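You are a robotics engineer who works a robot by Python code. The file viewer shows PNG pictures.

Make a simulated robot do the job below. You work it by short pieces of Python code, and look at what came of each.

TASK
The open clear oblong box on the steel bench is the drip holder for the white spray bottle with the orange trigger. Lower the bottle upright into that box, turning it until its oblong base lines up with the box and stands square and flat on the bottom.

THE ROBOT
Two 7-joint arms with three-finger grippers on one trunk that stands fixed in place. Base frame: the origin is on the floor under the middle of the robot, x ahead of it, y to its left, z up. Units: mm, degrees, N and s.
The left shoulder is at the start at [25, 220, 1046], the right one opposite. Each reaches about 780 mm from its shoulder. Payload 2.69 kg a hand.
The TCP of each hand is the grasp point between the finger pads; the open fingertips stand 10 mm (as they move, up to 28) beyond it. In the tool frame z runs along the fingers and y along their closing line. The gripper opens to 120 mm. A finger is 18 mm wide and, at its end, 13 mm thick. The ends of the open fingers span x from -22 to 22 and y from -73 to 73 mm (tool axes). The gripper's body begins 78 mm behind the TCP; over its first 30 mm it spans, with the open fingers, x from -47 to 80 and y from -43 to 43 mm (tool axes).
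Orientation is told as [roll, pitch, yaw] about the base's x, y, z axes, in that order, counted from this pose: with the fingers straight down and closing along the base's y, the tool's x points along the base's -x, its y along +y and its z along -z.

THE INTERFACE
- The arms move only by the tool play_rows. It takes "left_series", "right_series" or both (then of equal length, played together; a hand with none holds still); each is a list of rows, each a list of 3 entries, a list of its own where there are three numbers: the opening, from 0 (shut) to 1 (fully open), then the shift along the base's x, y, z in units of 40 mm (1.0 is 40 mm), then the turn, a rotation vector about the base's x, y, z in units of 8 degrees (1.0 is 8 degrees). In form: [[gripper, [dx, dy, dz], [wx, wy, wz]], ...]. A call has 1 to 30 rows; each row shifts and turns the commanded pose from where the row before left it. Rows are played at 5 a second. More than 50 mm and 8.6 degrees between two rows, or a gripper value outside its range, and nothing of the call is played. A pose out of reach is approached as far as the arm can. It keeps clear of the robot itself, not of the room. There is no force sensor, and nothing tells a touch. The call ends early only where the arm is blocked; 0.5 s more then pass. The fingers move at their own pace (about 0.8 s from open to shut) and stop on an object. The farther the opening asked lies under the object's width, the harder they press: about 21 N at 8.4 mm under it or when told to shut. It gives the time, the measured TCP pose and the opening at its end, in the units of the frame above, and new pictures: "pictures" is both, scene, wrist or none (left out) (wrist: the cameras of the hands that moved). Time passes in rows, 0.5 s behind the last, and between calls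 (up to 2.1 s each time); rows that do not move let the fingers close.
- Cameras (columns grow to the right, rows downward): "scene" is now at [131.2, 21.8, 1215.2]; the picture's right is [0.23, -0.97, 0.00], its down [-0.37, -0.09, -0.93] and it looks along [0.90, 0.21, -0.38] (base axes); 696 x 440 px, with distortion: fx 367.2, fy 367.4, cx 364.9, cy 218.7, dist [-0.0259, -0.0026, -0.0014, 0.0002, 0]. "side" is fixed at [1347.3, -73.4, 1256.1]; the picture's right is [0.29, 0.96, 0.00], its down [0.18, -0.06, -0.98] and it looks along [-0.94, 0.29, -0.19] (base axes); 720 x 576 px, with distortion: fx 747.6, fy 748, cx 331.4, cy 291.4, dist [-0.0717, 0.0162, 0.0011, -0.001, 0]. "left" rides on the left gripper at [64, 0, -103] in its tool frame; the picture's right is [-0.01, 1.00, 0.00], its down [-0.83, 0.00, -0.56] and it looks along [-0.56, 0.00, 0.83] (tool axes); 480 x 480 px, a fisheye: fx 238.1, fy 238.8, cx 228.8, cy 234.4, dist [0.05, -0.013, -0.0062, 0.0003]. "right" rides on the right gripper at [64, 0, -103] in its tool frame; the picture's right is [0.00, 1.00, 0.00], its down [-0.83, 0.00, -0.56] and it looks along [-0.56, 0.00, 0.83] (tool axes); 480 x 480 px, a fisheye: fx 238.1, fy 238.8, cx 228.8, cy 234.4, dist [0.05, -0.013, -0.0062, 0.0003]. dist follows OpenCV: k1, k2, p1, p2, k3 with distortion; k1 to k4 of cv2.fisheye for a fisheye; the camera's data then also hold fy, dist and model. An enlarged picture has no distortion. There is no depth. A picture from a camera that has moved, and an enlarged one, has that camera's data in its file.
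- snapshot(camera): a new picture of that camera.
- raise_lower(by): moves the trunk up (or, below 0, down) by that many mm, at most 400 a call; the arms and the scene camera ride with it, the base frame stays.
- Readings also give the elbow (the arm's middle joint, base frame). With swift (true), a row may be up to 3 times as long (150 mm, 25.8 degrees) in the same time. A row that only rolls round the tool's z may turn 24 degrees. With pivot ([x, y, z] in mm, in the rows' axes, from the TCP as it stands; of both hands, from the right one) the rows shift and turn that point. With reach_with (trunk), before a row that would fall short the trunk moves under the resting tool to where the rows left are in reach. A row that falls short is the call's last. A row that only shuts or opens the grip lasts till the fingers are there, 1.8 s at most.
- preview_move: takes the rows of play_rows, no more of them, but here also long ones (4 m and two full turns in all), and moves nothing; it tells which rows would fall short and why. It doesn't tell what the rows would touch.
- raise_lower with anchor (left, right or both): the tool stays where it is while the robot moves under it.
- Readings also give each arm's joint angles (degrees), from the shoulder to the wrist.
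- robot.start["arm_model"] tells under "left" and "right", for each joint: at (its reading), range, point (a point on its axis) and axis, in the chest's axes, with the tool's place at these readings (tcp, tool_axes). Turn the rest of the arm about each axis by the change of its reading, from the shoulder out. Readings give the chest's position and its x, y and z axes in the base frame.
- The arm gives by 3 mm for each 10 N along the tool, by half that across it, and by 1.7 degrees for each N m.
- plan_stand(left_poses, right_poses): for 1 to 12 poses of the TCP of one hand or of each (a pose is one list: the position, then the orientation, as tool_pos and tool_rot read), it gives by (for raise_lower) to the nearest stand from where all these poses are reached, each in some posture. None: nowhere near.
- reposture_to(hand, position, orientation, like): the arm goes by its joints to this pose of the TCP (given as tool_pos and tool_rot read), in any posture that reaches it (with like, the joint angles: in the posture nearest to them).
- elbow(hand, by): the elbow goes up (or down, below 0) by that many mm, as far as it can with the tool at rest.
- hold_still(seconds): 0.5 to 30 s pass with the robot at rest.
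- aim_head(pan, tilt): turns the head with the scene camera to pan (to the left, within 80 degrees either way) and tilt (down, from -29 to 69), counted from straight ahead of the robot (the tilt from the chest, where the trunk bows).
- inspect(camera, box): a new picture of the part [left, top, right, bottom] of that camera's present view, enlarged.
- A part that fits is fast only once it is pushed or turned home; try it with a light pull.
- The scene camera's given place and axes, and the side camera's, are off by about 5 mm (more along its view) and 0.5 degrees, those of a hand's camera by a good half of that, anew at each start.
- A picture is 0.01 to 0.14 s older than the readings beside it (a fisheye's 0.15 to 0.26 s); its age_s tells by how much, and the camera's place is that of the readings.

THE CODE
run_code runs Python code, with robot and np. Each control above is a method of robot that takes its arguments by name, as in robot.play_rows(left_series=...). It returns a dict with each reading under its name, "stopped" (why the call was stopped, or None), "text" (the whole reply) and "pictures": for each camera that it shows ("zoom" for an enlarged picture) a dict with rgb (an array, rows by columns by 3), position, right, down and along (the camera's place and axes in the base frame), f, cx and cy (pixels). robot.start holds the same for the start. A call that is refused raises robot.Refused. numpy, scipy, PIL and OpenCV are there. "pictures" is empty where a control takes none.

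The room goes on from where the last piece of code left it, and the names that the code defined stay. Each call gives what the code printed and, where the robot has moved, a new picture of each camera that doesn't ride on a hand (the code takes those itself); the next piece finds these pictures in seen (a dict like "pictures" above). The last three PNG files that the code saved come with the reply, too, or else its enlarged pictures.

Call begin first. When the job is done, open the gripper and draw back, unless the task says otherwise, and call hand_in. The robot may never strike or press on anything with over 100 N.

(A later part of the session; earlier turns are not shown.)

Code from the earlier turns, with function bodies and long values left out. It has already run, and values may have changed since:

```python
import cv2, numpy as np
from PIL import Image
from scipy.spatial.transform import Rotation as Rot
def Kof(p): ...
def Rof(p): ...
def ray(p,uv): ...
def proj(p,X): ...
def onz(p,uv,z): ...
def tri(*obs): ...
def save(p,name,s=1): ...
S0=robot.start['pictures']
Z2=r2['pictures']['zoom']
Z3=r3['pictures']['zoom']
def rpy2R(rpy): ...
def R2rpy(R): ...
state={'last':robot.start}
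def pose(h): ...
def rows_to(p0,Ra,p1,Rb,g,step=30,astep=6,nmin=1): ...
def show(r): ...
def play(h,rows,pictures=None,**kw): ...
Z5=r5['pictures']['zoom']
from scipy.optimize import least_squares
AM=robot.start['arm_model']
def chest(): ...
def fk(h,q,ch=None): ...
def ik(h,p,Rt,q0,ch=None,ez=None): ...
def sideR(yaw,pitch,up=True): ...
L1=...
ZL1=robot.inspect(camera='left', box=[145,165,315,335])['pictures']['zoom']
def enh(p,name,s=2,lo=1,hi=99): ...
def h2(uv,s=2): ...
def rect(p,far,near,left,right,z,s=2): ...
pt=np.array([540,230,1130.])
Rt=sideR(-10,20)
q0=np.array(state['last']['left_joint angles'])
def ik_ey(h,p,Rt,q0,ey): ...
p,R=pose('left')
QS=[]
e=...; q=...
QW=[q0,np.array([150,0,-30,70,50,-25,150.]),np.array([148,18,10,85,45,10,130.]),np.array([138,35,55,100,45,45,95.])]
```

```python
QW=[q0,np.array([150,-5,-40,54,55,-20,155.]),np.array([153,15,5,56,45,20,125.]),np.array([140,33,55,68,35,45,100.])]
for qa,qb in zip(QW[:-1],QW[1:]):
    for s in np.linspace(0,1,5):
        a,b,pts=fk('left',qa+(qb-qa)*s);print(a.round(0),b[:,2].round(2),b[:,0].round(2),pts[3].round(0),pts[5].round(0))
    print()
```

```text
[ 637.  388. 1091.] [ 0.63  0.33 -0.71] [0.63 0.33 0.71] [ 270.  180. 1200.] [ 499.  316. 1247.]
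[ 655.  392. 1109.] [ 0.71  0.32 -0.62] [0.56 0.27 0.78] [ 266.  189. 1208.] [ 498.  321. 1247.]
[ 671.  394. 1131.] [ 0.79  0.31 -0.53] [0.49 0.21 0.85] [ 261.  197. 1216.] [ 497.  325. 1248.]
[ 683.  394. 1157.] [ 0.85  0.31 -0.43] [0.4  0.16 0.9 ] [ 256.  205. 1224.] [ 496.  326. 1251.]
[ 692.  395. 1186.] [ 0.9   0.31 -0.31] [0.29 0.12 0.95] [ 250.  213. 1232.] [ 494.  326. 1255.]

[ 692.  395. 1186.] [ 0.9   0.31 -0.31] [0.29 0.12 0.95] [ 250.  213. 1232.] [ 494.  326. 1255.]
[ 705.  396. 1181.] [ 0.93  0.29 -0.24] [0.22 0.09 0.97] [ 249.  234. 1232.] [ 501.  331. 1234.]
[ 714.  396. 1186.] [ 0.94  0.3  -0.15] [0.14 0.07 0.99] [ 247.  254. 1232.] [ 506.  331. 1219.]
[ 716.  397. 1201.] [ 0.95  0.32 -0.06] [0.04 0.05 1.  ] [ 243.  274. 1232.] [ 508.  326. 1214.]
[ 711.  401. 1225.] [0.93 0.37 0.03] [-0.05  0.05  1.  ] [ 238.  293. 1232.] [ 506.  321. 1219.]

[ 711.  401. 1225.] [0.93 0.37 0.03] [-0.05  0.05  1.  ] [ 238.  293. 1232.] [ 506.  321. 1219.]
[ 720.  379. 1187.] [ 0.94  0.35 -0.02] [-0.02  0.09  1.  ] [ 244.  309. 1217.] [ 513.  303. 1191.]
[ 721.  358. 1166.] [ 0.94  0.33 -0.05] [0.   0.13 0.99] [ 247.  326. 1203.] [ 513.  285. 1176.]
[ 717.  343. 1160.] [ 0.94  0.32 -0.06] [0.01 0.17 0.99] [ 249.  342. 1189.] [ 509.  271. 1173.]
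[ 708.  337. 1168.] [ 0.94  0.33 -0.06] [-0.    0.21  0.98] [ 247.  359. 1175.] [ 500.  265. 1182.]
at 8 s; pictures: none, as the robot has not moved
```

```python
for qq in QW[1:]:
    a,b,pts=fk('left',qq)
    try:
        r=robot.reposture_to(hand='left',position=a.tolist(),orientation=R2rpy(b).tolist(),like=qq.tolist())
    except robot.Refused as e:
        print('refused',e);break
    state['last']=r
    print(r['left_tool_pos'],r['left_tool_rot'],r['left_joint angles'],r['left_elbow'],r['stopped'])
    if r['stopped'] or np.abs(np.array(r['left_joint angles'])-qq).max()>25: break
```

```text
[692.6, 395.0, 1184.6] [2.7, 71.3, -157.7] [149.4, -5.1, -40.4, 53.8, 54.6, -20.4, 155.8] [249.2, 213.7, 1232.4] None
[708.9, 401.7, 1231.3] [117.5, 85.8, -40.9] [153.2, 15.5, 5.9, 55.7, 46.1, 20.2, 123.0] [232.5, 294.0, 1233.1] None
[705.6, 339.6, 1169.6] [72.2, 78.1, -88.3] [139.5, 33.2, 55.0, 67.8, 35.0, 44.5, 99.9] [248.4, 360.6, 1175.7] None
at 13 s; pictures: scene, side
```

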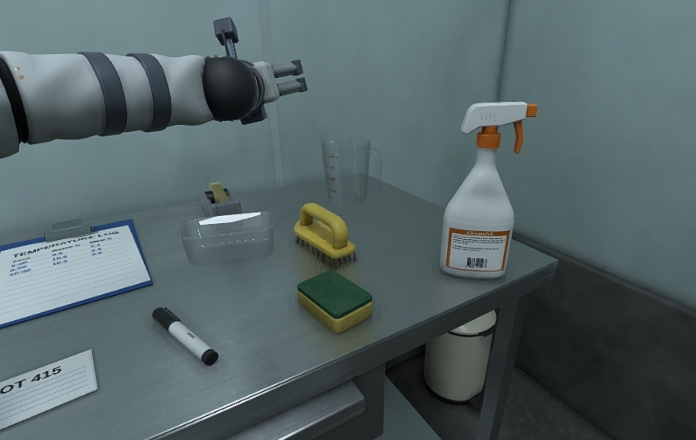

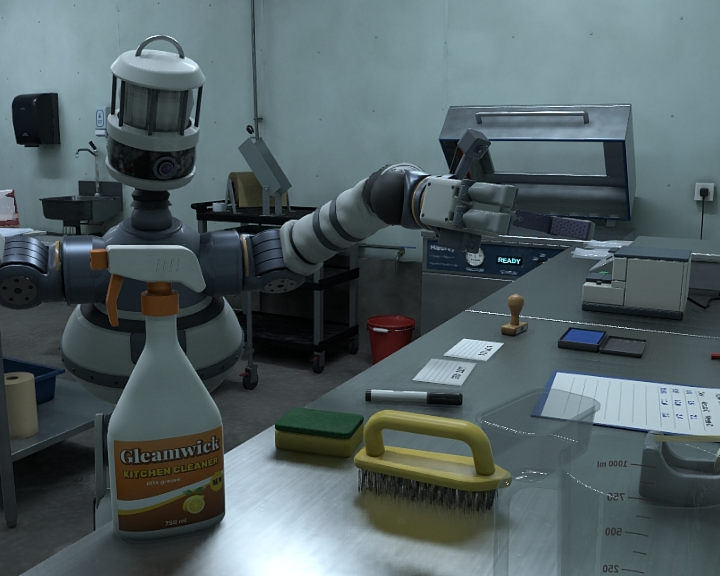

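```python
def goto(h,pt,Rt,g,step=30,astep=6,pictures=None,nmin=1,hold=0):
    p,R=pose(h); rows=rows_to(p,R,pt,Rt,g,step,astep,nmin)+[[g,[0,0,0],[0,0,0]]]*hold
    pv=robot.preview_move(**{h+'_series':rows})['text']
    if 'every row' not in pv: print(pv); return None
    return play(h,rows,pictures)
def zoom_at(cam,X,half):
    s=robot.snapshot(camera=cam)['pictures'][cam]
    u,v=proj(s,X)[0]; H,W=s['rgb'].shape[:2]
    hx=half; hy=half*H/W
    b=[int(max(0,u-hx)),int(max(0,v-hy)),int(min(W,u+hx)),int(min(H,v+hy))]
    return robot.inspect(camera=cam,box=b)['pictures']['zoom']
r=goto('left',[625,380,1070],sideR(28,10),1.0,hold=2)
ZL2=zoom_at('left',[641,389,935],100); enh(ZL2,'a.png',2,1,97)
r=goto('left',[640,170,1150],sideR(-50,5),1.0,hold=2)
if r:
    ZL3=zoom_at('left',[688,-31,1030],110); save(ZL3,'b.png',2)
```

```text
left [626.0, 379.6, 1070.3] [-0.2, 80.2, -152.0] grip 119.9 J [143.6, 45.7, 47.2, 95.5, 28.7, 63.5, 101.6] elbow [210.8, 414.6, 1163.4] stopped None
left [641.8, 169.9, 1149.9] [-2.3, 84.6, 127.8] grip 119.9 J [141.8, 37.9, 46.4, 64.4, 29.2, -35.3, 91.0] elbow [233.6, 383.8, 1171.3] stopped None
at 18 s; pictures: scene, side, a.png, b.png
```

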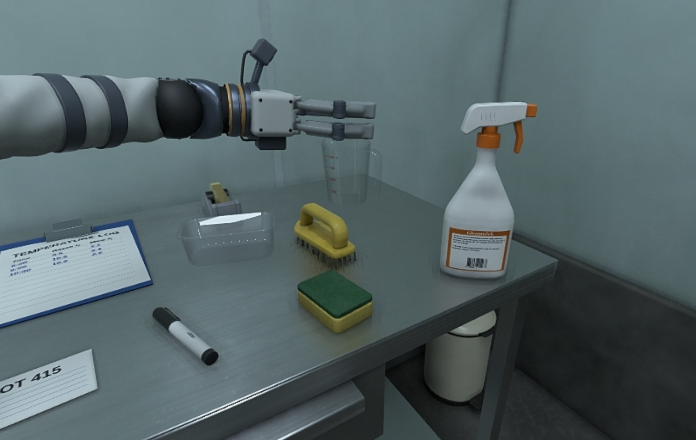

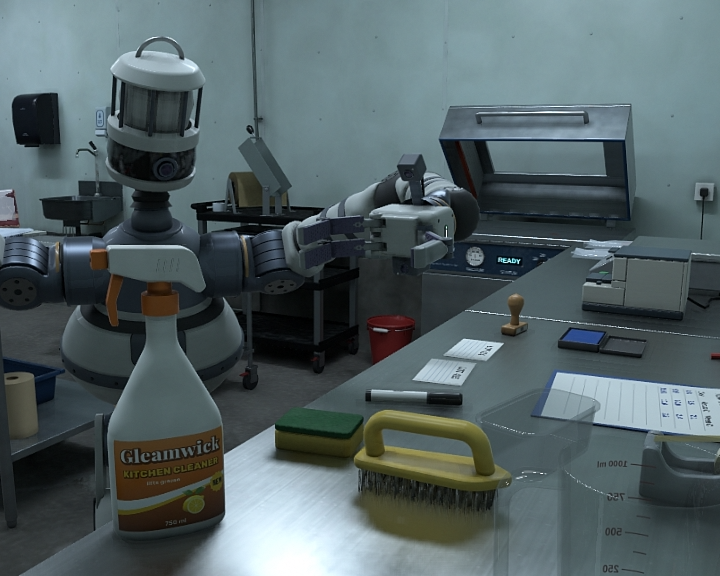

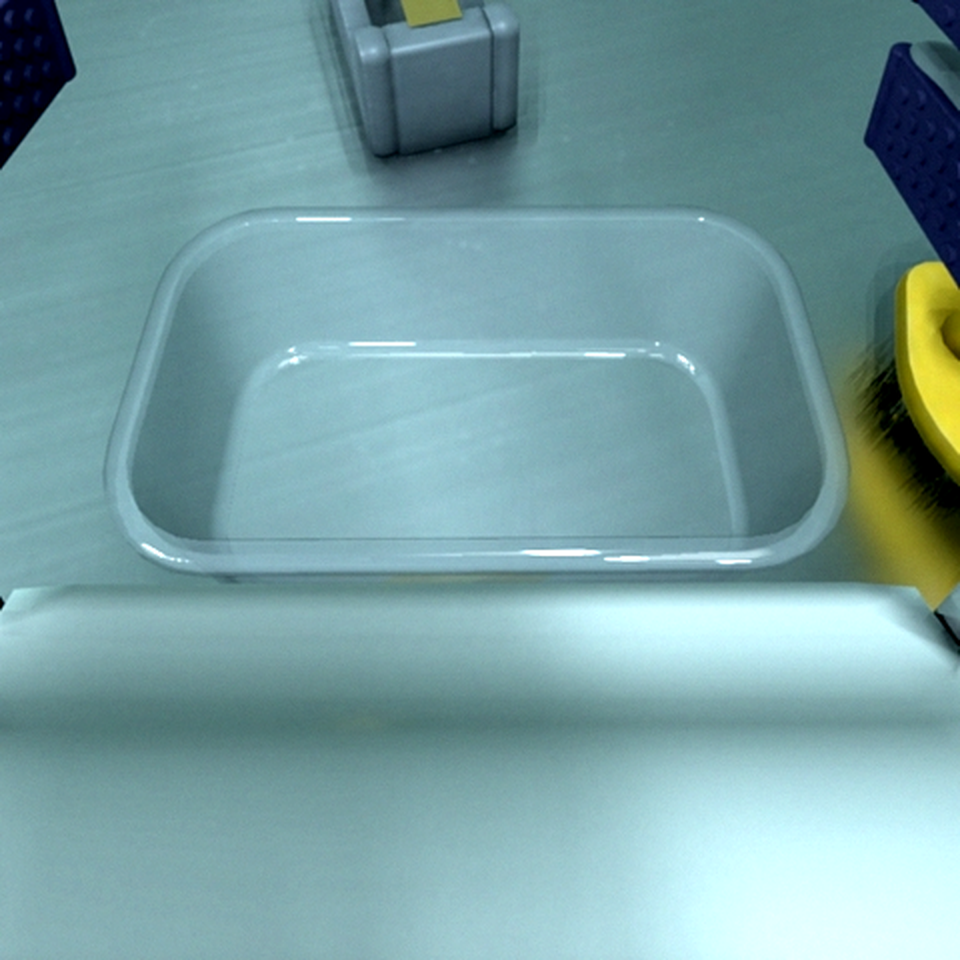

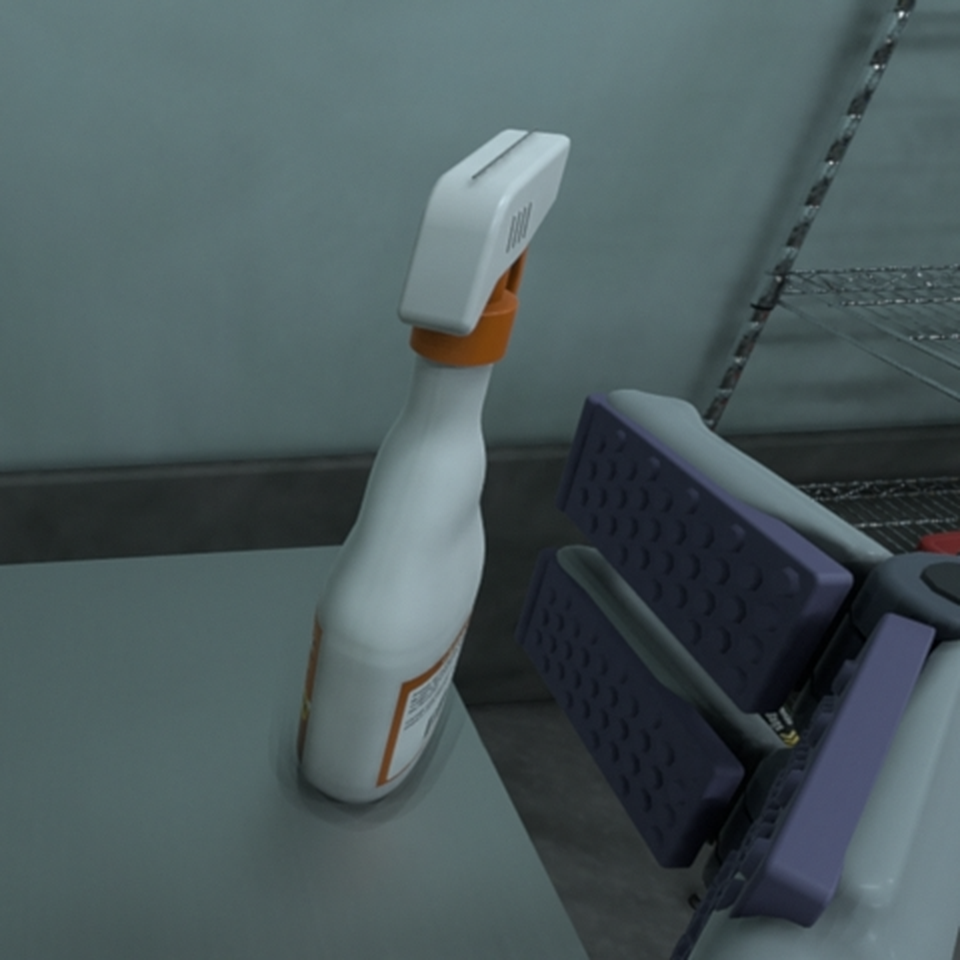

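```python
for z in (958,962,966):
    rect(ZL2,[(270,221),(690,220)],[(200,539),(750,537)],[(180,290),(130,460)],[(780,290),(823,455)],z)
r=goto('left',[540,110,1120],sideR(-25,10),1.0,hold=2)
ZL4=zoom_at('left',[688,-31,1030],110); save(ZL4,'a.png',2)
r=goto('left',[550,-31,1050],sideR(0,10),1.0,hold=2)
if r:
    L5=robot.snapshot(camera='left')['pictures']['left']; save(L5,'c.png',2)
    ZL5=zoom_at('left',[688,-31,960],80); save(ZL5,'b.png',2)
```

```text
z 958 yaw [28.   28.18] centre [637.33 388.79] W 80.7 L 153.0
z 962 yaw [28.   28.18] centre [635.47 387.7 ] W 79.1 L 149.9
z 966 yaw [28.   28.18] centre [633.61 386.61] W 77.4 L 146.7
left [539.6, 109.7, 1121.7] [2.0, 80.2, 156.9] grip 119.9 J [153.3, 46.9, 55.0, 118.2, 30.0, 33.0, 95.4] elbow [181.8, 414.7, 1194.1] stopped None
left [548.7, -30.5, 1048.7] [-0.1, 80.2, -179.9] grip 119.9 J [137.8, 3.3, 64.1, 101.5, 36.5, 80.1, 115.1] elbow [280.8, 208.8, 1195.2] stopped None
at 21 s; pictures: scene, side, a.png, c.png, b.png
```

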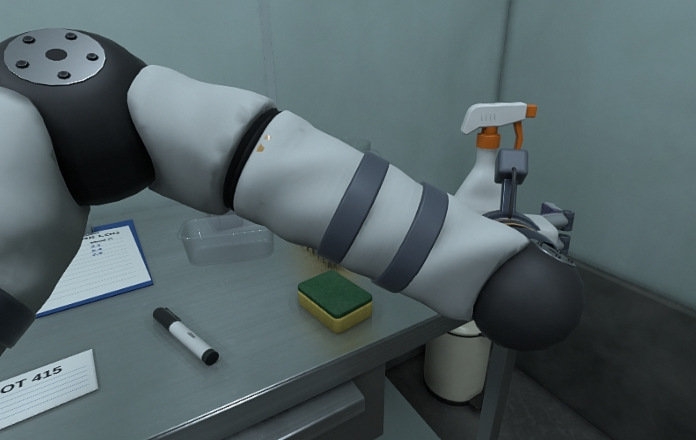

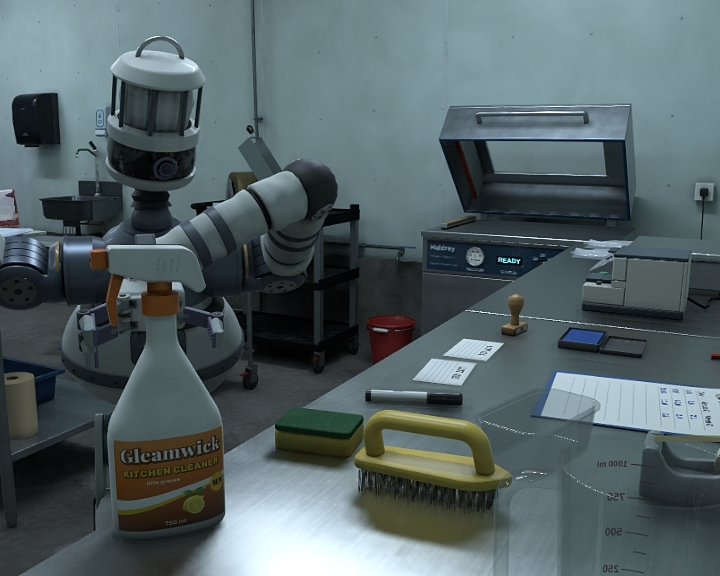

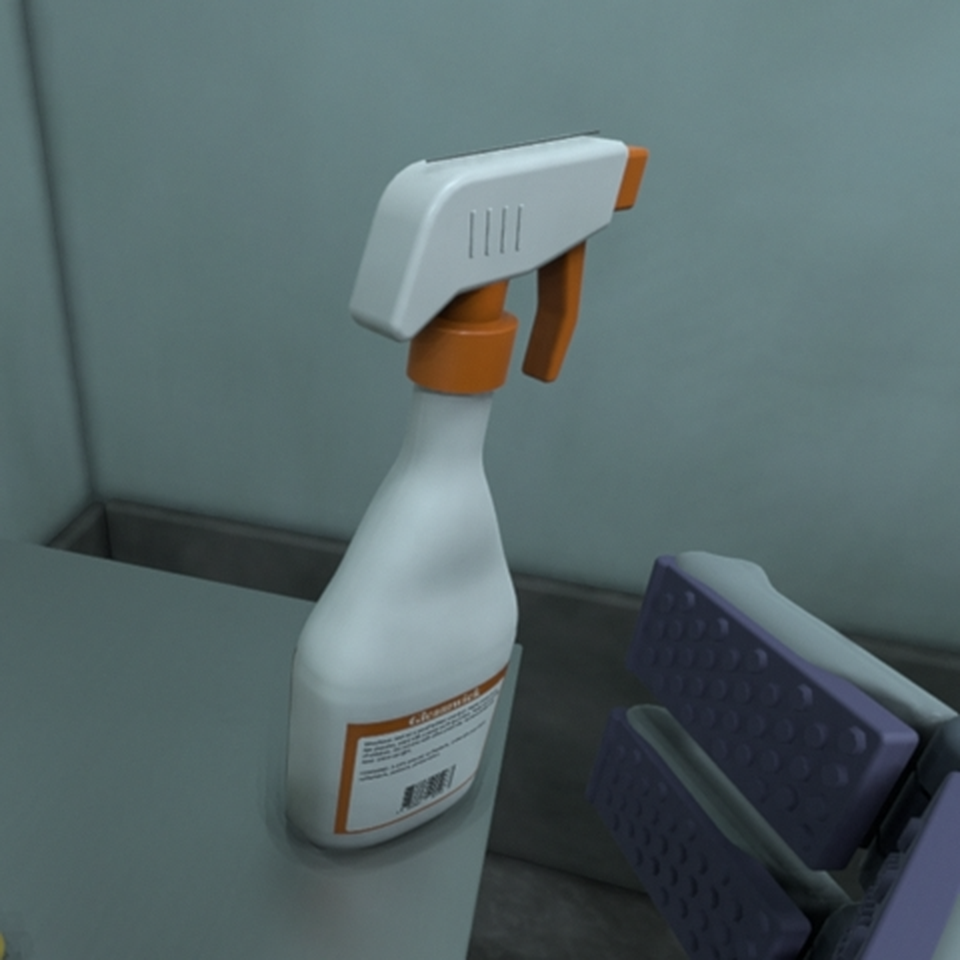

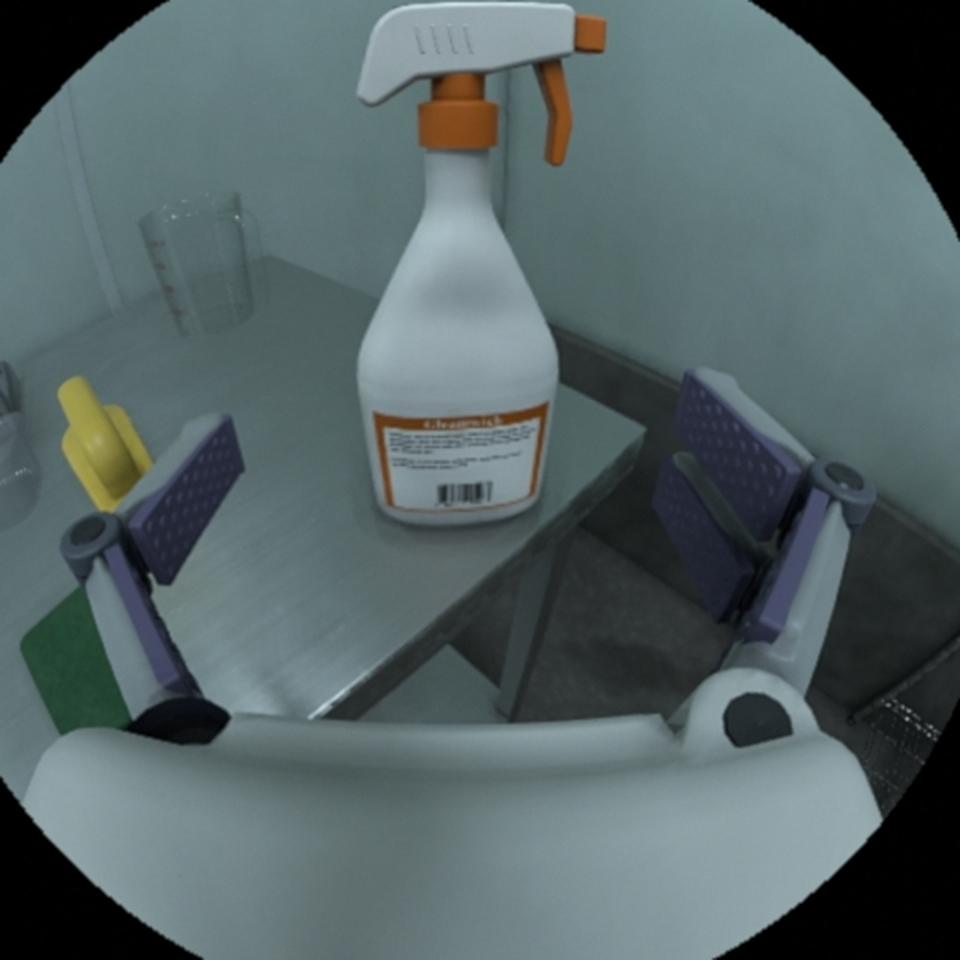

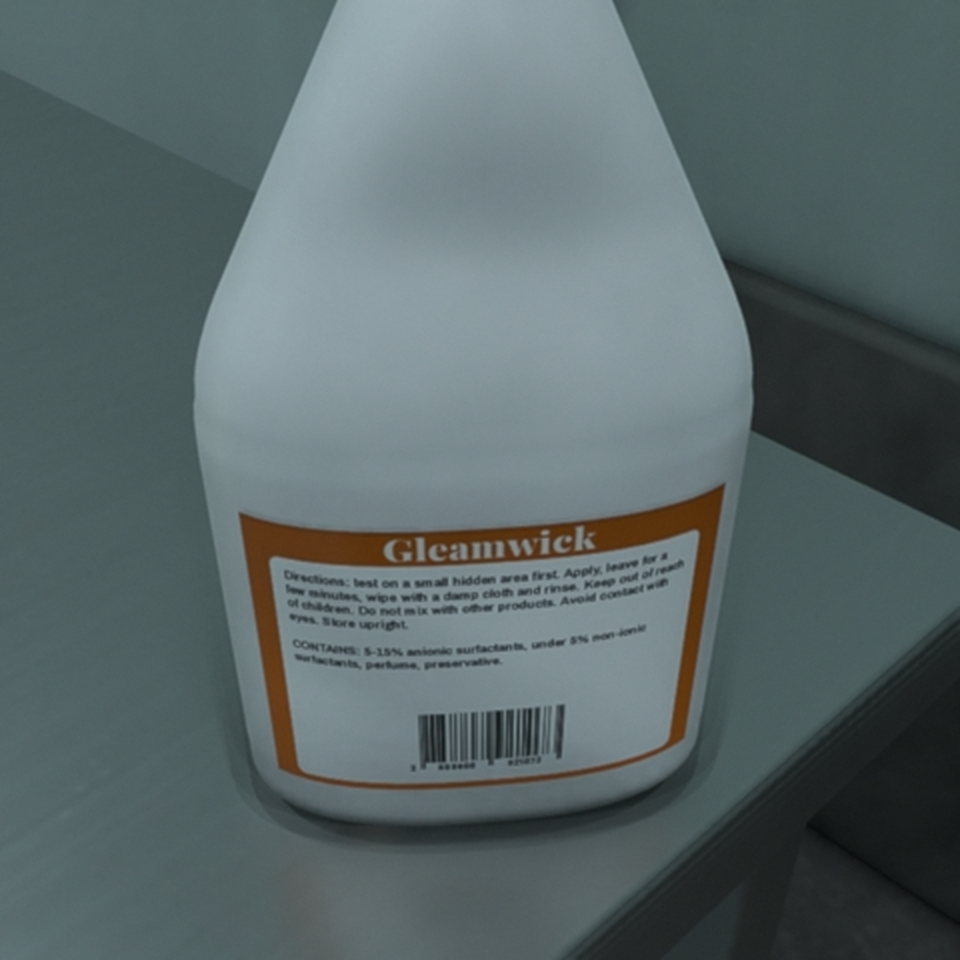

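```python
p,R=pose('left')
print('cam in tool',R.T@(L5['position']-p), (Rof(L5)@R).round(3))
tips=np.array([[9,-60,10],[-9,-60,10],[22,60,10],[4,60,10],[-4,60,10],[-22,60,10.]])
print(proj(L5,p+tips@R.T)*2+.5)
ZF1=robot.inspect(camera='left',box=[70,190,150,270])['pictures']['zoom']
ZF2=robot.inspect(camera='left',box=[305,175,395,265])['pictures']['zoom']
print(proj(ZF1,p+tips[:2]@R.T)*2+.5,proj(ZF2,p+tips[2:]@R.T)*2+.5)
enh(ZF1,'a.png');enh(ZF2,'b.png')
print('TL',tri((ZL5,h2((239,513))),(ZL4,h2((346,725))),(ZL3,h2((402,683)))))
print('BL',tri((ZL5,h2((279,768))),(ZL4,h2((334,833))),(ZL3,h2((377,786)))))
print('TR',tri((ZL5,h2((726,483))),(ZL4,h2((507,665)))))
print('TL',tri((ZL5,h2((239,513))),(Z5,(283,289))),'TR',tri((ZL5,h2((726,483))),(Z5,(410,295))))
```

```text
cam in tool [  64.55   -0.24 -104.51] [[-0.01  1.    0.  ]
 [-0.83 -0.   -0.56]
 [-0.56 -0.    0.83]]
[[248.23 408.35]
 [261.52 461.99]
 [682.47 363.91]
 [669.6  422.39]
 [663.83 446.28]
 [651.05 495.33]]
[[679.51 228.81]
 [756.83 492.63]] [[344.56 164.45]
 [270.41 421.23]
 [241.03 522.97]
 [181.59 728.78]]
TL (array([652.23,  14.3 , 985.41]), [0.5, 0.4, 0.7])
BL (array([651.83,  14.01, 916.13]), [1.3, 0.2, 1.2])
TR (array([662.61, -77.24, 981.24]), [2.6, 2.6])
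TL (array([ 630.27,   11.37, 1003.28]), [2.5, 2.5]) TR (array([ 624.15,  -68.67, 1011.44]), [0.4, 0.4])
at 21 s; pictures: a.png, b.png
```

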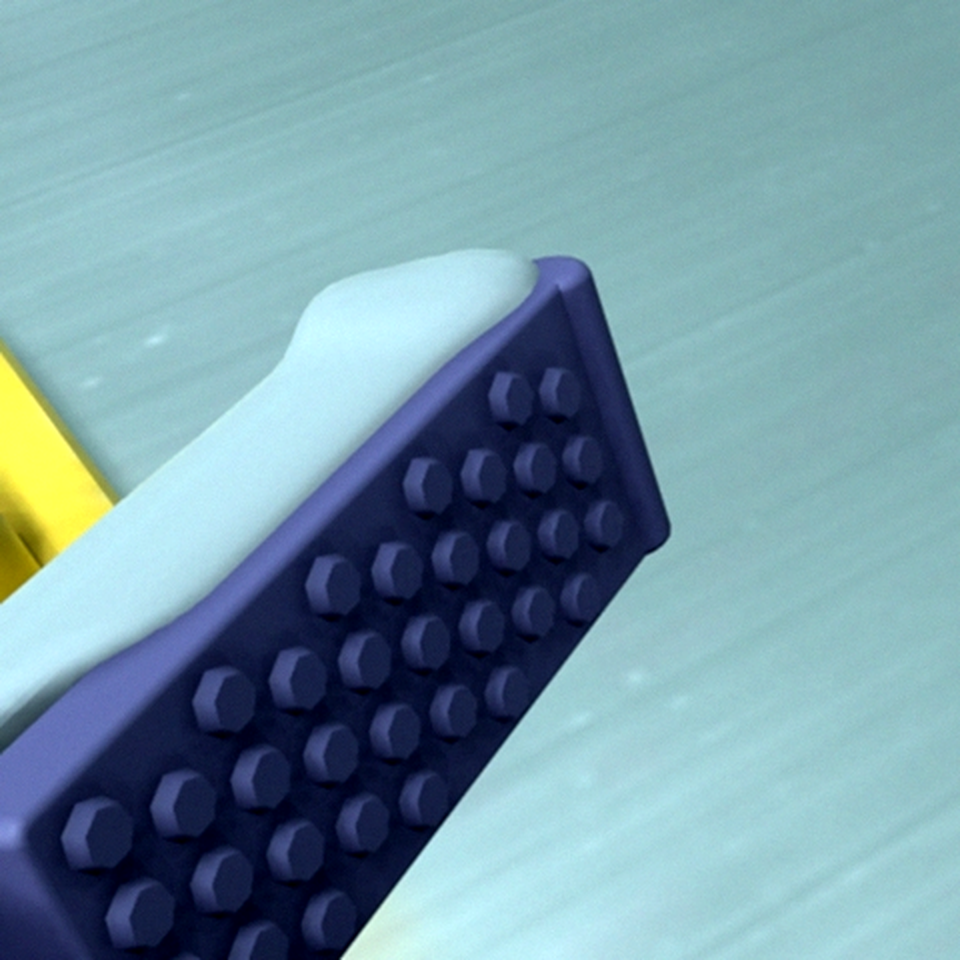

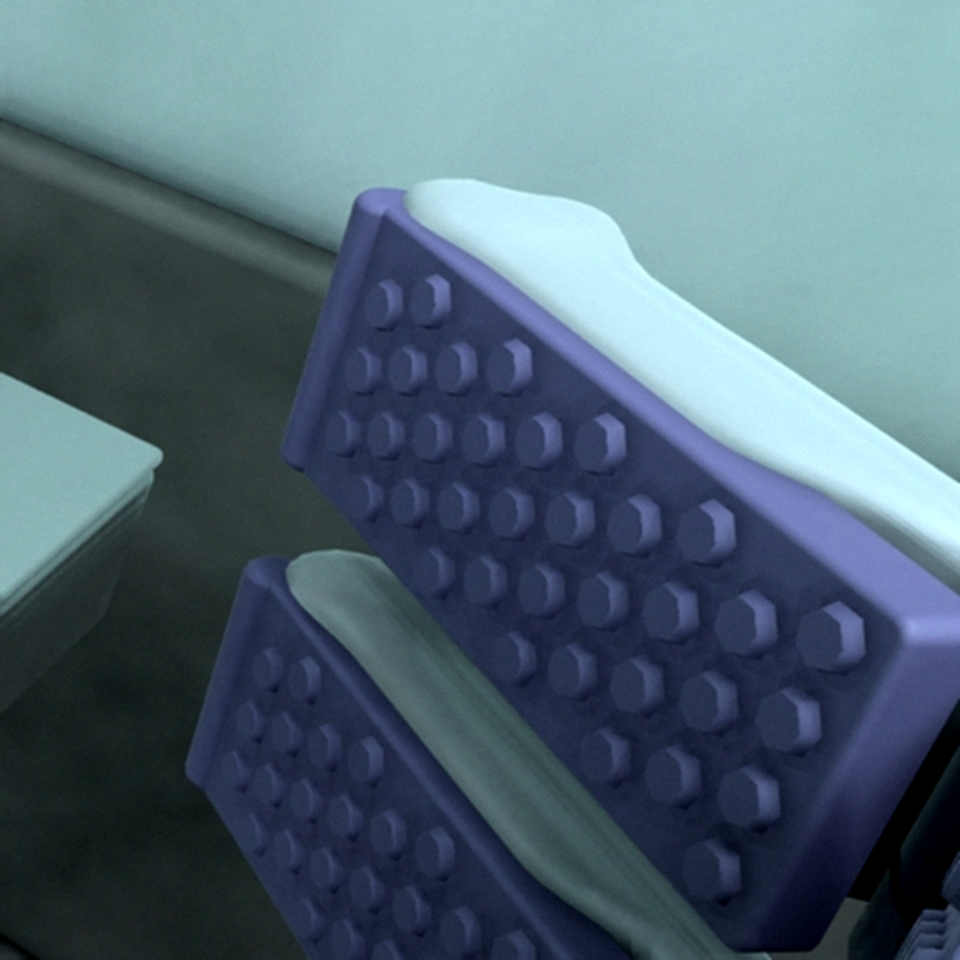

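```python
def adj(p,d):
    Rc=Rof(p); q=dict(p); q['position']=np.array(p['position'])+Rc.T@d[:3]
    Rn=Rot.from_rotvec(np.radians(d[3:6])).as_matrix()@Rc
    q['right'],q['down'],q['along']=Rn; return q
# point observations: name -> list of (camkind,pic,uv)
PO={'TL':[('l',ZL5,h2((239,513))),('l',ZL4,h2((346,725))),('l',ZL3,h2((402,683))),('s',Z5,(283,289))],
'BL':[('l',ZL5,h2((279,768))),('l',ZL4,h2((334,833))),('l',ZL3,h2((377,786))),('s',Z5,(275,370))],
'TR':[('l',ZL5,h2((726,483))),('s',Z5,(410,295))],
'BR':[('l',ZL5,h2((684,738))),('s',Z5,(397,378))],
'clip':[('l',S0['left'],h2((628,491))),('l',L1,h2((282,627))),('s',S0['scene'],(153,283)),('d',Z2,(303,291))],
'trig':[('l',L5,h2((555,163))),('l',ZL4,h2((540,377))),('s',Z5,(423,133)),('d',Z3,(277,178))],
'collar':[('l',L5,h2((458,124))),('l',ZL4,h2((463,350))),('l',ZL3,h2((464,326))),('s',Z5,(364,110)),('d',Z3,(355,142))],
'mk1':[('l',S0['left'],h2((380,346))),('s',S0['scene'],(210,357)),('d',S0['side'],(366,396))],
'mk2':[('l',S0['left'],h2((558,419))),('s',S0['scene'],(158,313)),('d',S0['side'],(462,399))]}
# inner rim points
RIM=[('l',ZL1,[h2(u) for u in [(220,281),(740,275),(200,677),(760,670),(104,400),(99,560),(847,400),(855,550)]]),
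     ('l',ZL2,[h2(u) for u in [(270,221),(690,220),(200,539),(750,537),(180,290),(130,460),(780,290),(823,455)]])]
pT,RT=pose('left')
TIP=[(ZF1,h2((588,265)),[9,-60]),(ZF1,h2((670,535)),[-9,-60]),(ZF2,h2((356,198)),[22,60]),(ZF2,h2((281,456)),[4,60]),(ZF2,h2((247,567)),[-4,60]),(ZF2,h2((186,772)),[-22,60])]
names=list(PO)
def unpack(x):
    return {'l':x[0:6],'s':x[6:12],'d':x[12:18]},x[18:24],x[24:27],x[27:].reshape(-1,3)
def res(x):
    D,bx,tp,P=unpack(x); o=[]
    o+=list(D['l']/[3,3,3,.3,.3,.3])+list(D['s']/[4,4,7,.5,.5,.5])+list(D['d']/[4,4,7,.5,.5,.5])
    for n,X in zip(names,P):
        for k,p_,uv in PO[n]:
            O,d=ray(adj(p_,D[k]),uv); o+=list(np.cross(X-O,d)/(2.0 if n.startswith('mk') or n in('collar','clip') else 1.0))
    o+=[(P[0,2]-P[2,2])/.3,(P[1,2]-P[3,2])/.3]+list((P[0,:2]-P[1,:2])/.7)+list((P[2,:2]-P[3,:2])/.7)
    cx,cy,cz,yw,W,L=bx; u=np.array([np.cos(np.radians(yw)),np.sin(np.radians(yw))]);v=np.array([-u[1],u[0]])
    for k,p_,uvs in RIM:
        pa=adj(p_,D[k]);Q=np.array([onz(pa,uv,cz)[:2] for uv in uvs])-[cx,cy]
        o+=list(np.r_[Q[:2]@u-W/2,Q[2:4]@u+W/2,Q[4:6]@v-L/2,Q[6:]@v+L/2]/1.0)
    for p_,uv,xy in TIP:
        O,d=ray(adj(p_,D['l']),uv);X=pT+RT@np.array([xy[0]+tp[2],xy[1]*(1+tp[1]/60),10+tp[0]]); o+=list(np.cross(X-O,d)/.7)
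    o+=[tp[0]/1.5,tp[1]/.7,tp[2]/.7]
    return np.array(o)
x0=np.r_[np.zeros(18),641,389,958,28,81,153,0,0,0,np.concatenate([tri(*[(p_,uv) for k,p_,uv in PO[n]])[0] for n in names])]
s=least_squares(res,x0);D,bx,tp,P=unpack(s.x)
print(D,bx,tp,2*s.cost);
for n,X in zip(names,P):print(n,X)
print('label yaw',np.degrees(np.arctan2(*(P[0]-P[2])[1::-1]))-90,np.degrees(np.arctan2(*(P[1]-P[3])[1::-1]))-90)
print(res(s.x).round(1))
```

```text
{'l': array([ 2.11, -2.3 ,  3.94,  0.14, -0.09,  0.18]), 's': array([ 0.06,  3.43, -8.12,  0.53,  0.1 ,  0.06]), 'd': array([-0.39,  0.28, -0.28,  0.08,  0.07, -0.08])} [644.71 388.89 951.88  28.28  82.9  156.73] [-1.25  0.46 -0.11] 19.251220809942197
TL [652.14  11.29 986.65]
BL [652.03  11.13 917.86]
TR [661.09 -78.78 986.68]
BR [660.99 -78.84 917.85]
clip [521.58 455.54 900.96]
trig [ 680.09  -72.81 1100.85]
collar [ 675.45  -31.54 1116.28]
mk1 [396.55 265.2  908.66]
mk2 [451.98 386.44 908.3 ]
label yaw 5.675396567733344 5.686752131173236
[ 0.7 -0.8  1.3  0.5 -0.3  0.6  0.   0.9 -1.2  1.1  0.2  0.1 -0.1  0.1
 -0.   0.2  0.1 -0.2  0.   0.2  0.1  0.5  0.2  0.3 -0.3 -0.4  0.3 -0.
  0.2 -0.1  0.1  0.6  0.2  0.   0.1 -0.  -0.7 -0.3  0.   0.  -0.1  0.1
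 -0.1 -0.1 -0.1  0.1 -0.3  0.3  0.2  0.3  0.1 -0.2 -0.1 -0.3 -0.   0.3
  0.1 -0.1 -0.2 -0.   0.3 -0.3  0.1 -0.1 -0.1  0.2 -0.2 -0.6 -0.3  0.4
  0.3  0.1  0.   0.1  0.1  0.  -0.1 -0.1  0.  -0.6  0.  -0.   0.1 -0.2
  0.4  0.   0.2  0.   0.3 -0.  -0.   0.1  0.1 -0.2 -0.1 -0.1  0.4 -0.1
  0.3 -0.2 -0.3  0.2  0.1  0.3  0.1 -0.5  0.  -0.5  0.3  0.4 -0.3 -0.1
  0.   0.2  0.2  0.2  0.1  0.1  0.3 -0.2  0.  -0.5 -1.1 -1.  -0.4 -0.1
 -0.3  0.1  0.1  0.7  0.8  0.4  1.  -0.1  0.1 -0.   0.2  0.   0.2  0.1
  0.2 -0.  -0.3 -0.3 -0.1  0.1  0.3 -0.1 -0.2 -0.1 -0.1 -0.8  0.7 -0.2]
at 21 s; pictures: none, as the robot has not moved
```

```python
def A(p,k='l'): return adj(p,D[k])
SIL=[(A(ZL5),[h2(u) for u in [(194,410),(215,560),(247,745),(753,400),(729,560),(700,730)]]),
(A(ZL4),[h2(u) for u in [(291,700),(287,800),(509,660),(478,770)]]),
(A(ZL3),[h2(u) for u in [(313,630),(298,745),(470,620),(440,720)]]),
(A(Z3,'d'),[(267,360),(274,520),(462,340),(465,495)])]
tt=np.linspace(0,2*np.pi,720)
def sect(a,b,n): return np.c_[b*np.sign(np.cos(tt))*np.abs(np.cos(tt))**(2/n),a*np.sign(np.sin(tt))*np.abs(np.sin(tt))**(2/n)]
def rz2(y): y=np.radians(y); return np.array([[np.cos(y),-np.sin(y)],[np.sin(y),np.cos(y)]])
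def fres(x):
    cx,cy,a,b,n=x; S=sect(a,b,n)@rz2(5.7).T+[cx,cy]; o=[]
    for p_,uvs in SIL:
        for uv in uvs:
            O,d=ray(p_,uv); nn=np.array([-d[1],d[0]]);nn/=np.linalg.norm(nn)
            t=(S-O[:2])@nn; o.append(t.max() if t.mean()<0 else -t.min())
    for X in P[:4]:
        o.append(np.linalg.norm(S-X[:2],axis=1).min()*0.5)
    return np.array(o)
s2=least_squares(fres,[675.5,-31.7,52,28,3],diff_step=1e-3);print(s2.x,s2.fun.round(1))
BC=s2.x[:2]
def onplane(p_,uv,P0,n):
    O,d=ray(p_,uv); return O+d*((np.array(P0)-O)@n)/(d@n)
nb=np.array([np.cos(np.radians(5.7)),np.sin(np.radians(5.7)),0]);vb=np.array([-nb[1],nb[0],0])
B0=np.r_[BC,0]
for uv in [(247,745),(194,410),(196,385),(194,370),(200,335),(215,290),(260,180),(700,730),(753,400),(752,380),(748,330),(733,280)]:
    X=onplane(A(ZL5),h2(uv),B0,nb);print(uv,round((X-B0)@vb,1),round(X[2],1))
for uv in [(274,520),(267,375),(266,360),(270,335),(285,305),(330,205),(330,165),(300,43)]:
    X=onplane(A(Z3,'d'),uv,B0,nb);print(uv,round((X-B0)@vb,1),round(X[2],1))
print('bottom front',onplane(A(ZL5),h2((480,826)),B0-nb*(s2.x[3]-3),nb))
for z in (900,903):
  rect(A(ZL1),[(260,356),(690,352)],[(260,640),(690,637)],[(187,430),(184,560)],[(762,430),(768,560)],z)
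```

```text
[675.95 -31.58  52.96  28.83   2.65] [ 0.6 -0.4 -0.7  0.2 -0.4 -0.5  0.1  0.9  0.5 -0.3 -0.6  0.1  0.4 -0.1
  1.1 -0.5 -0.6  0.5  0.   0.   0.2  0.2]
(247, 745) 54.3 904.5
(194, 410) 52.9 996.6
(196, 385) 51.8 1001.9
(194, 370) 51.7 1005.1
(200, 335) 49.6 1012.1
(215, 290) 45.7 1020.6
(260, 180) 35.6 1039.8
(700, 730) -55.8 898.5
(753, 400) -55.0 992.2
(752, 380) -54.1 996.7
(748, 330) -51.7 1007.5
(733, 280) -47.4 1017.8
(274, 520) -53.7 908.2
(267, 375) -52.6 992.8
(266, 360) -52.6 1001.4
(270, 335) -49.8 1015.1
(285, 305) -41.1 1030.8
(330, 205) -14.9 1083.4
(330, 165) -13.8 1105.3
(300, 43) -25.9 1171.3
bottom front [650.13 -32.91 899.46]
z 900 yaw [28.25 28.09] centre [645.71 388.71] W 71.5 L 145.4
z 903 yaw [28.25 28.09] centre [645.42 388.57] W 70.8 L 143.9
at 21 s; pictures: none, as the robot has not moved
```

```python
RG=sideR(5.7,10); PG=np.r_[BC,985]+nb*6
r=goto('left',PG-nb*120+[0,0,5],RG,1.0,step=20,hold=2)
r=goto('left',PG-nb*55,RG,1.0,step=15,hold=3)
L6=robot.snapshot(camera='left')['pictures']['left']
def draw(p_,curves,name,s=2):
    im=cv2.resize(np.ascontiguousarray(np.asarray(p_['rgb']).astype(np.uint8)),None,fx=s,fy=s,interpolation=cv2.INTER_CUBIC)
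    for c,col in curves:
        uv=(proj(p_,c)+.5)*s-.5
        for u in uv:
            if np.all(np.abs(u)<5000): cv2.circle(im,(int(round(u[0])),int(round(u[1]))),1,col,-1)
    Image.fromarray(im).save(name)
SB=sect(*s2.x[2:])[::8]
def bsec(c,yaw,z): return np.c_[SB@rz2(yaw).T+c,np.full(len(SB),z)]
draw(A(L6),[(bsec(BC,5.7,z),(255,0,0)) for z in (905,987)],'a.png')
p,R=pose('left'); print('bottle in tool',R.T@(np.r_[BC,985]-p))
```

```text
left [563.5, -42.7, 989.5] [0.3, 80.1, -174.1] grip 119.9 J [129.3, -4.7, 60.5, 92.1, 34.4, 84.1, 119.1] elbow [293.6, 171.6, 1149.8] stopped None
left [627.1, -36.3, 984.1] [0.1, 79.9, -174.2] grip 119.9 J [126.0, -6.1, 57.4, 76.5, 33.6, 72.0, 114.5] elbow [300.3, 165.2, 1130.0] stopped None
bottle in tool [ 9.49  0.16 48.16]
at 24 s; pictures: scene, side, a.png
```

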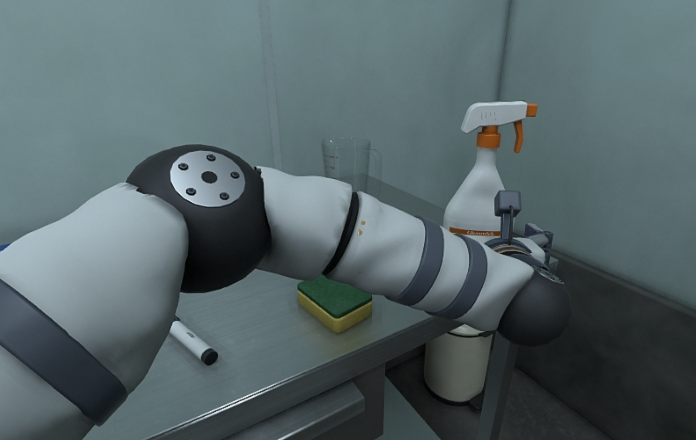

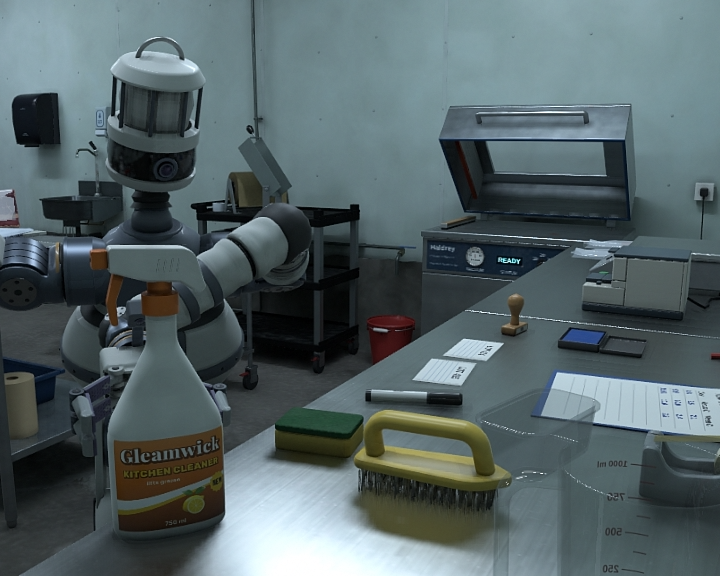

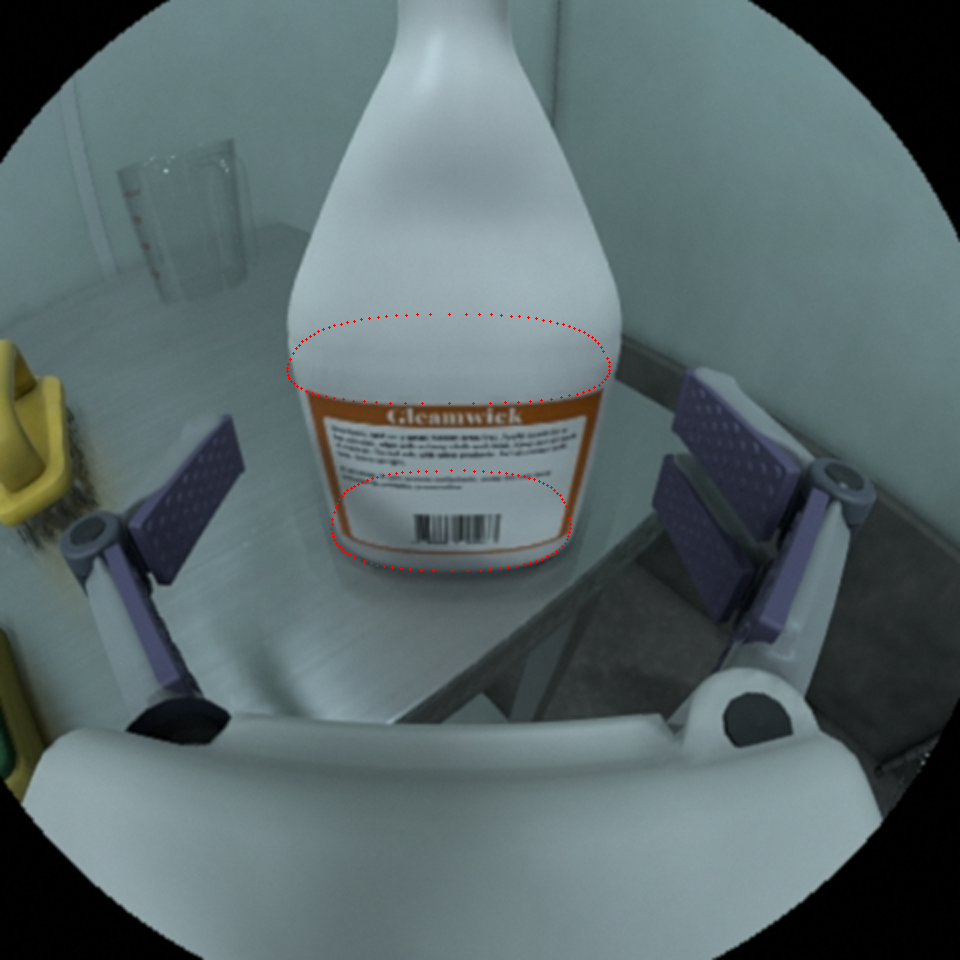

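```python
BC=BC-1.5*vb[:2]; PG=np.r_[BC,985]+nb*6
r=goto('left',PG-nb*28,RG,1.0,step=8,hold=3)
r=goto('left',PG,RG,1.0,step=7,hold=3)
L7=robot.snapshot(camera='left')['pictures']['left']
draw(A(L7),[(bsec(BC,5.7,z),(255,0,0)) for z in (905,987)],'a.png')
Z7=robot.inspect(camera='side', box=[30,220,300,560])['pictures']['zoom'];save(Z7,'b.png',1.3)
```

```text
left [652.1, -35.6, 986.5] [0.1, 79.9, -174.3] grip 119.9 J [123.7, -7.5, 57.0, 68.1, 33.6, 66.8, 111.3] elbow [301.1, 160.7, 1118.5] stopped None
left [683.7, -32.5, 985.3] [0.1, 79.9, -174.3] grip 119.9 J [120.3, -9.7, 56.5, 57.0, 33.9, 60.2, 107.4] elbow [303.2, 146.2, 1098.9] stopped None
at 28 s; pictures: scene, side, a.png, b.png
```

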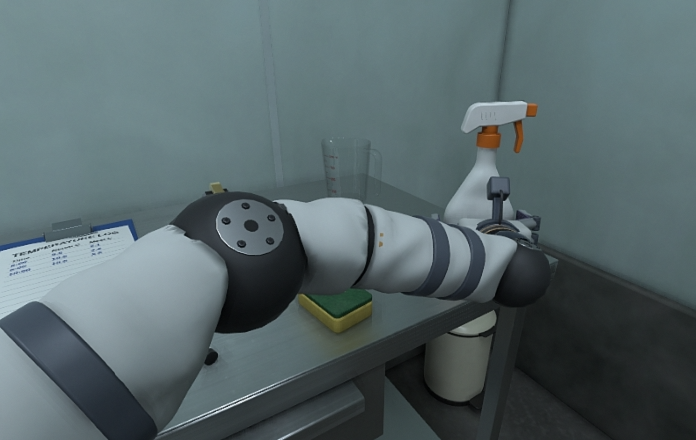

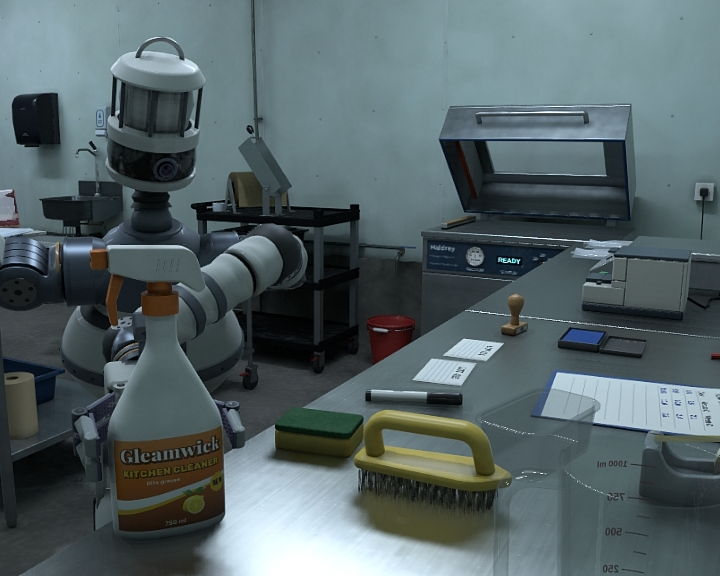

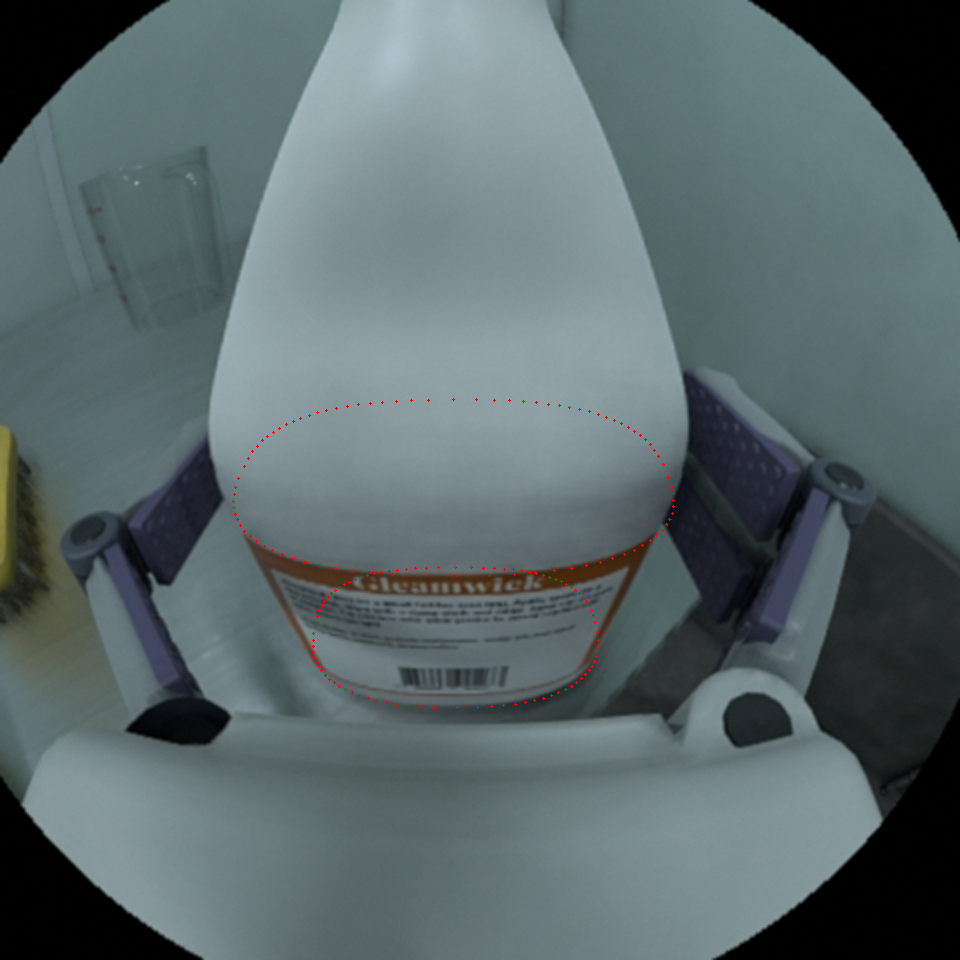

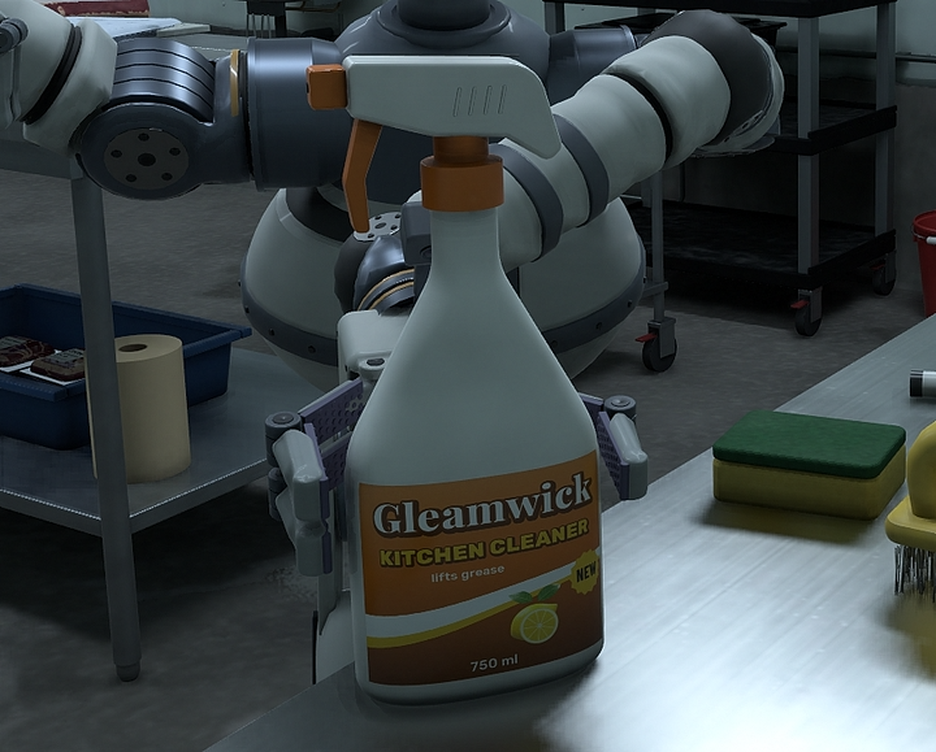

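```python
Z=[0,0,0]
r=play('left',[[0.93,Z,Z],[0.93,Z,Z],[0.89,Z,Z],[0.89,Z,Z],[0.85,Z,Z],[0.85,Z,Z],[0.7,Z,Z],[0.7,Z,Z],[0.7,Z,Z]])
L8=robot.snapshot(camera='left')['pictures']['left']
draw(A(L8),[(bsec(BC,5.7,z),(255,0,0)) for z in (905,987)],'a.png')
Z8=robot.inspect(camera='side', box=[30,220,300,560])['pictures']['zoom'];save(Z8,'b.png',1.3)
ZL8=robot.inspect(camera='left', box=[110,210,350,370])['pictures']['zoom'];save(ZL8,'c.png',2)
pG,RGm=pose('left')
```

```text
left [683.7, -32.3, 985.4] [0.1, 79.9, -174.3] grip 102.5 J [120.3, -9.6, 56.5, 57.0, 33.9, 60.2, 107.4] elbow [303.3, 146.2, 1100.5] stopped None
at 31 s; pictures: scene, side, a.png, b.png, c.png
```

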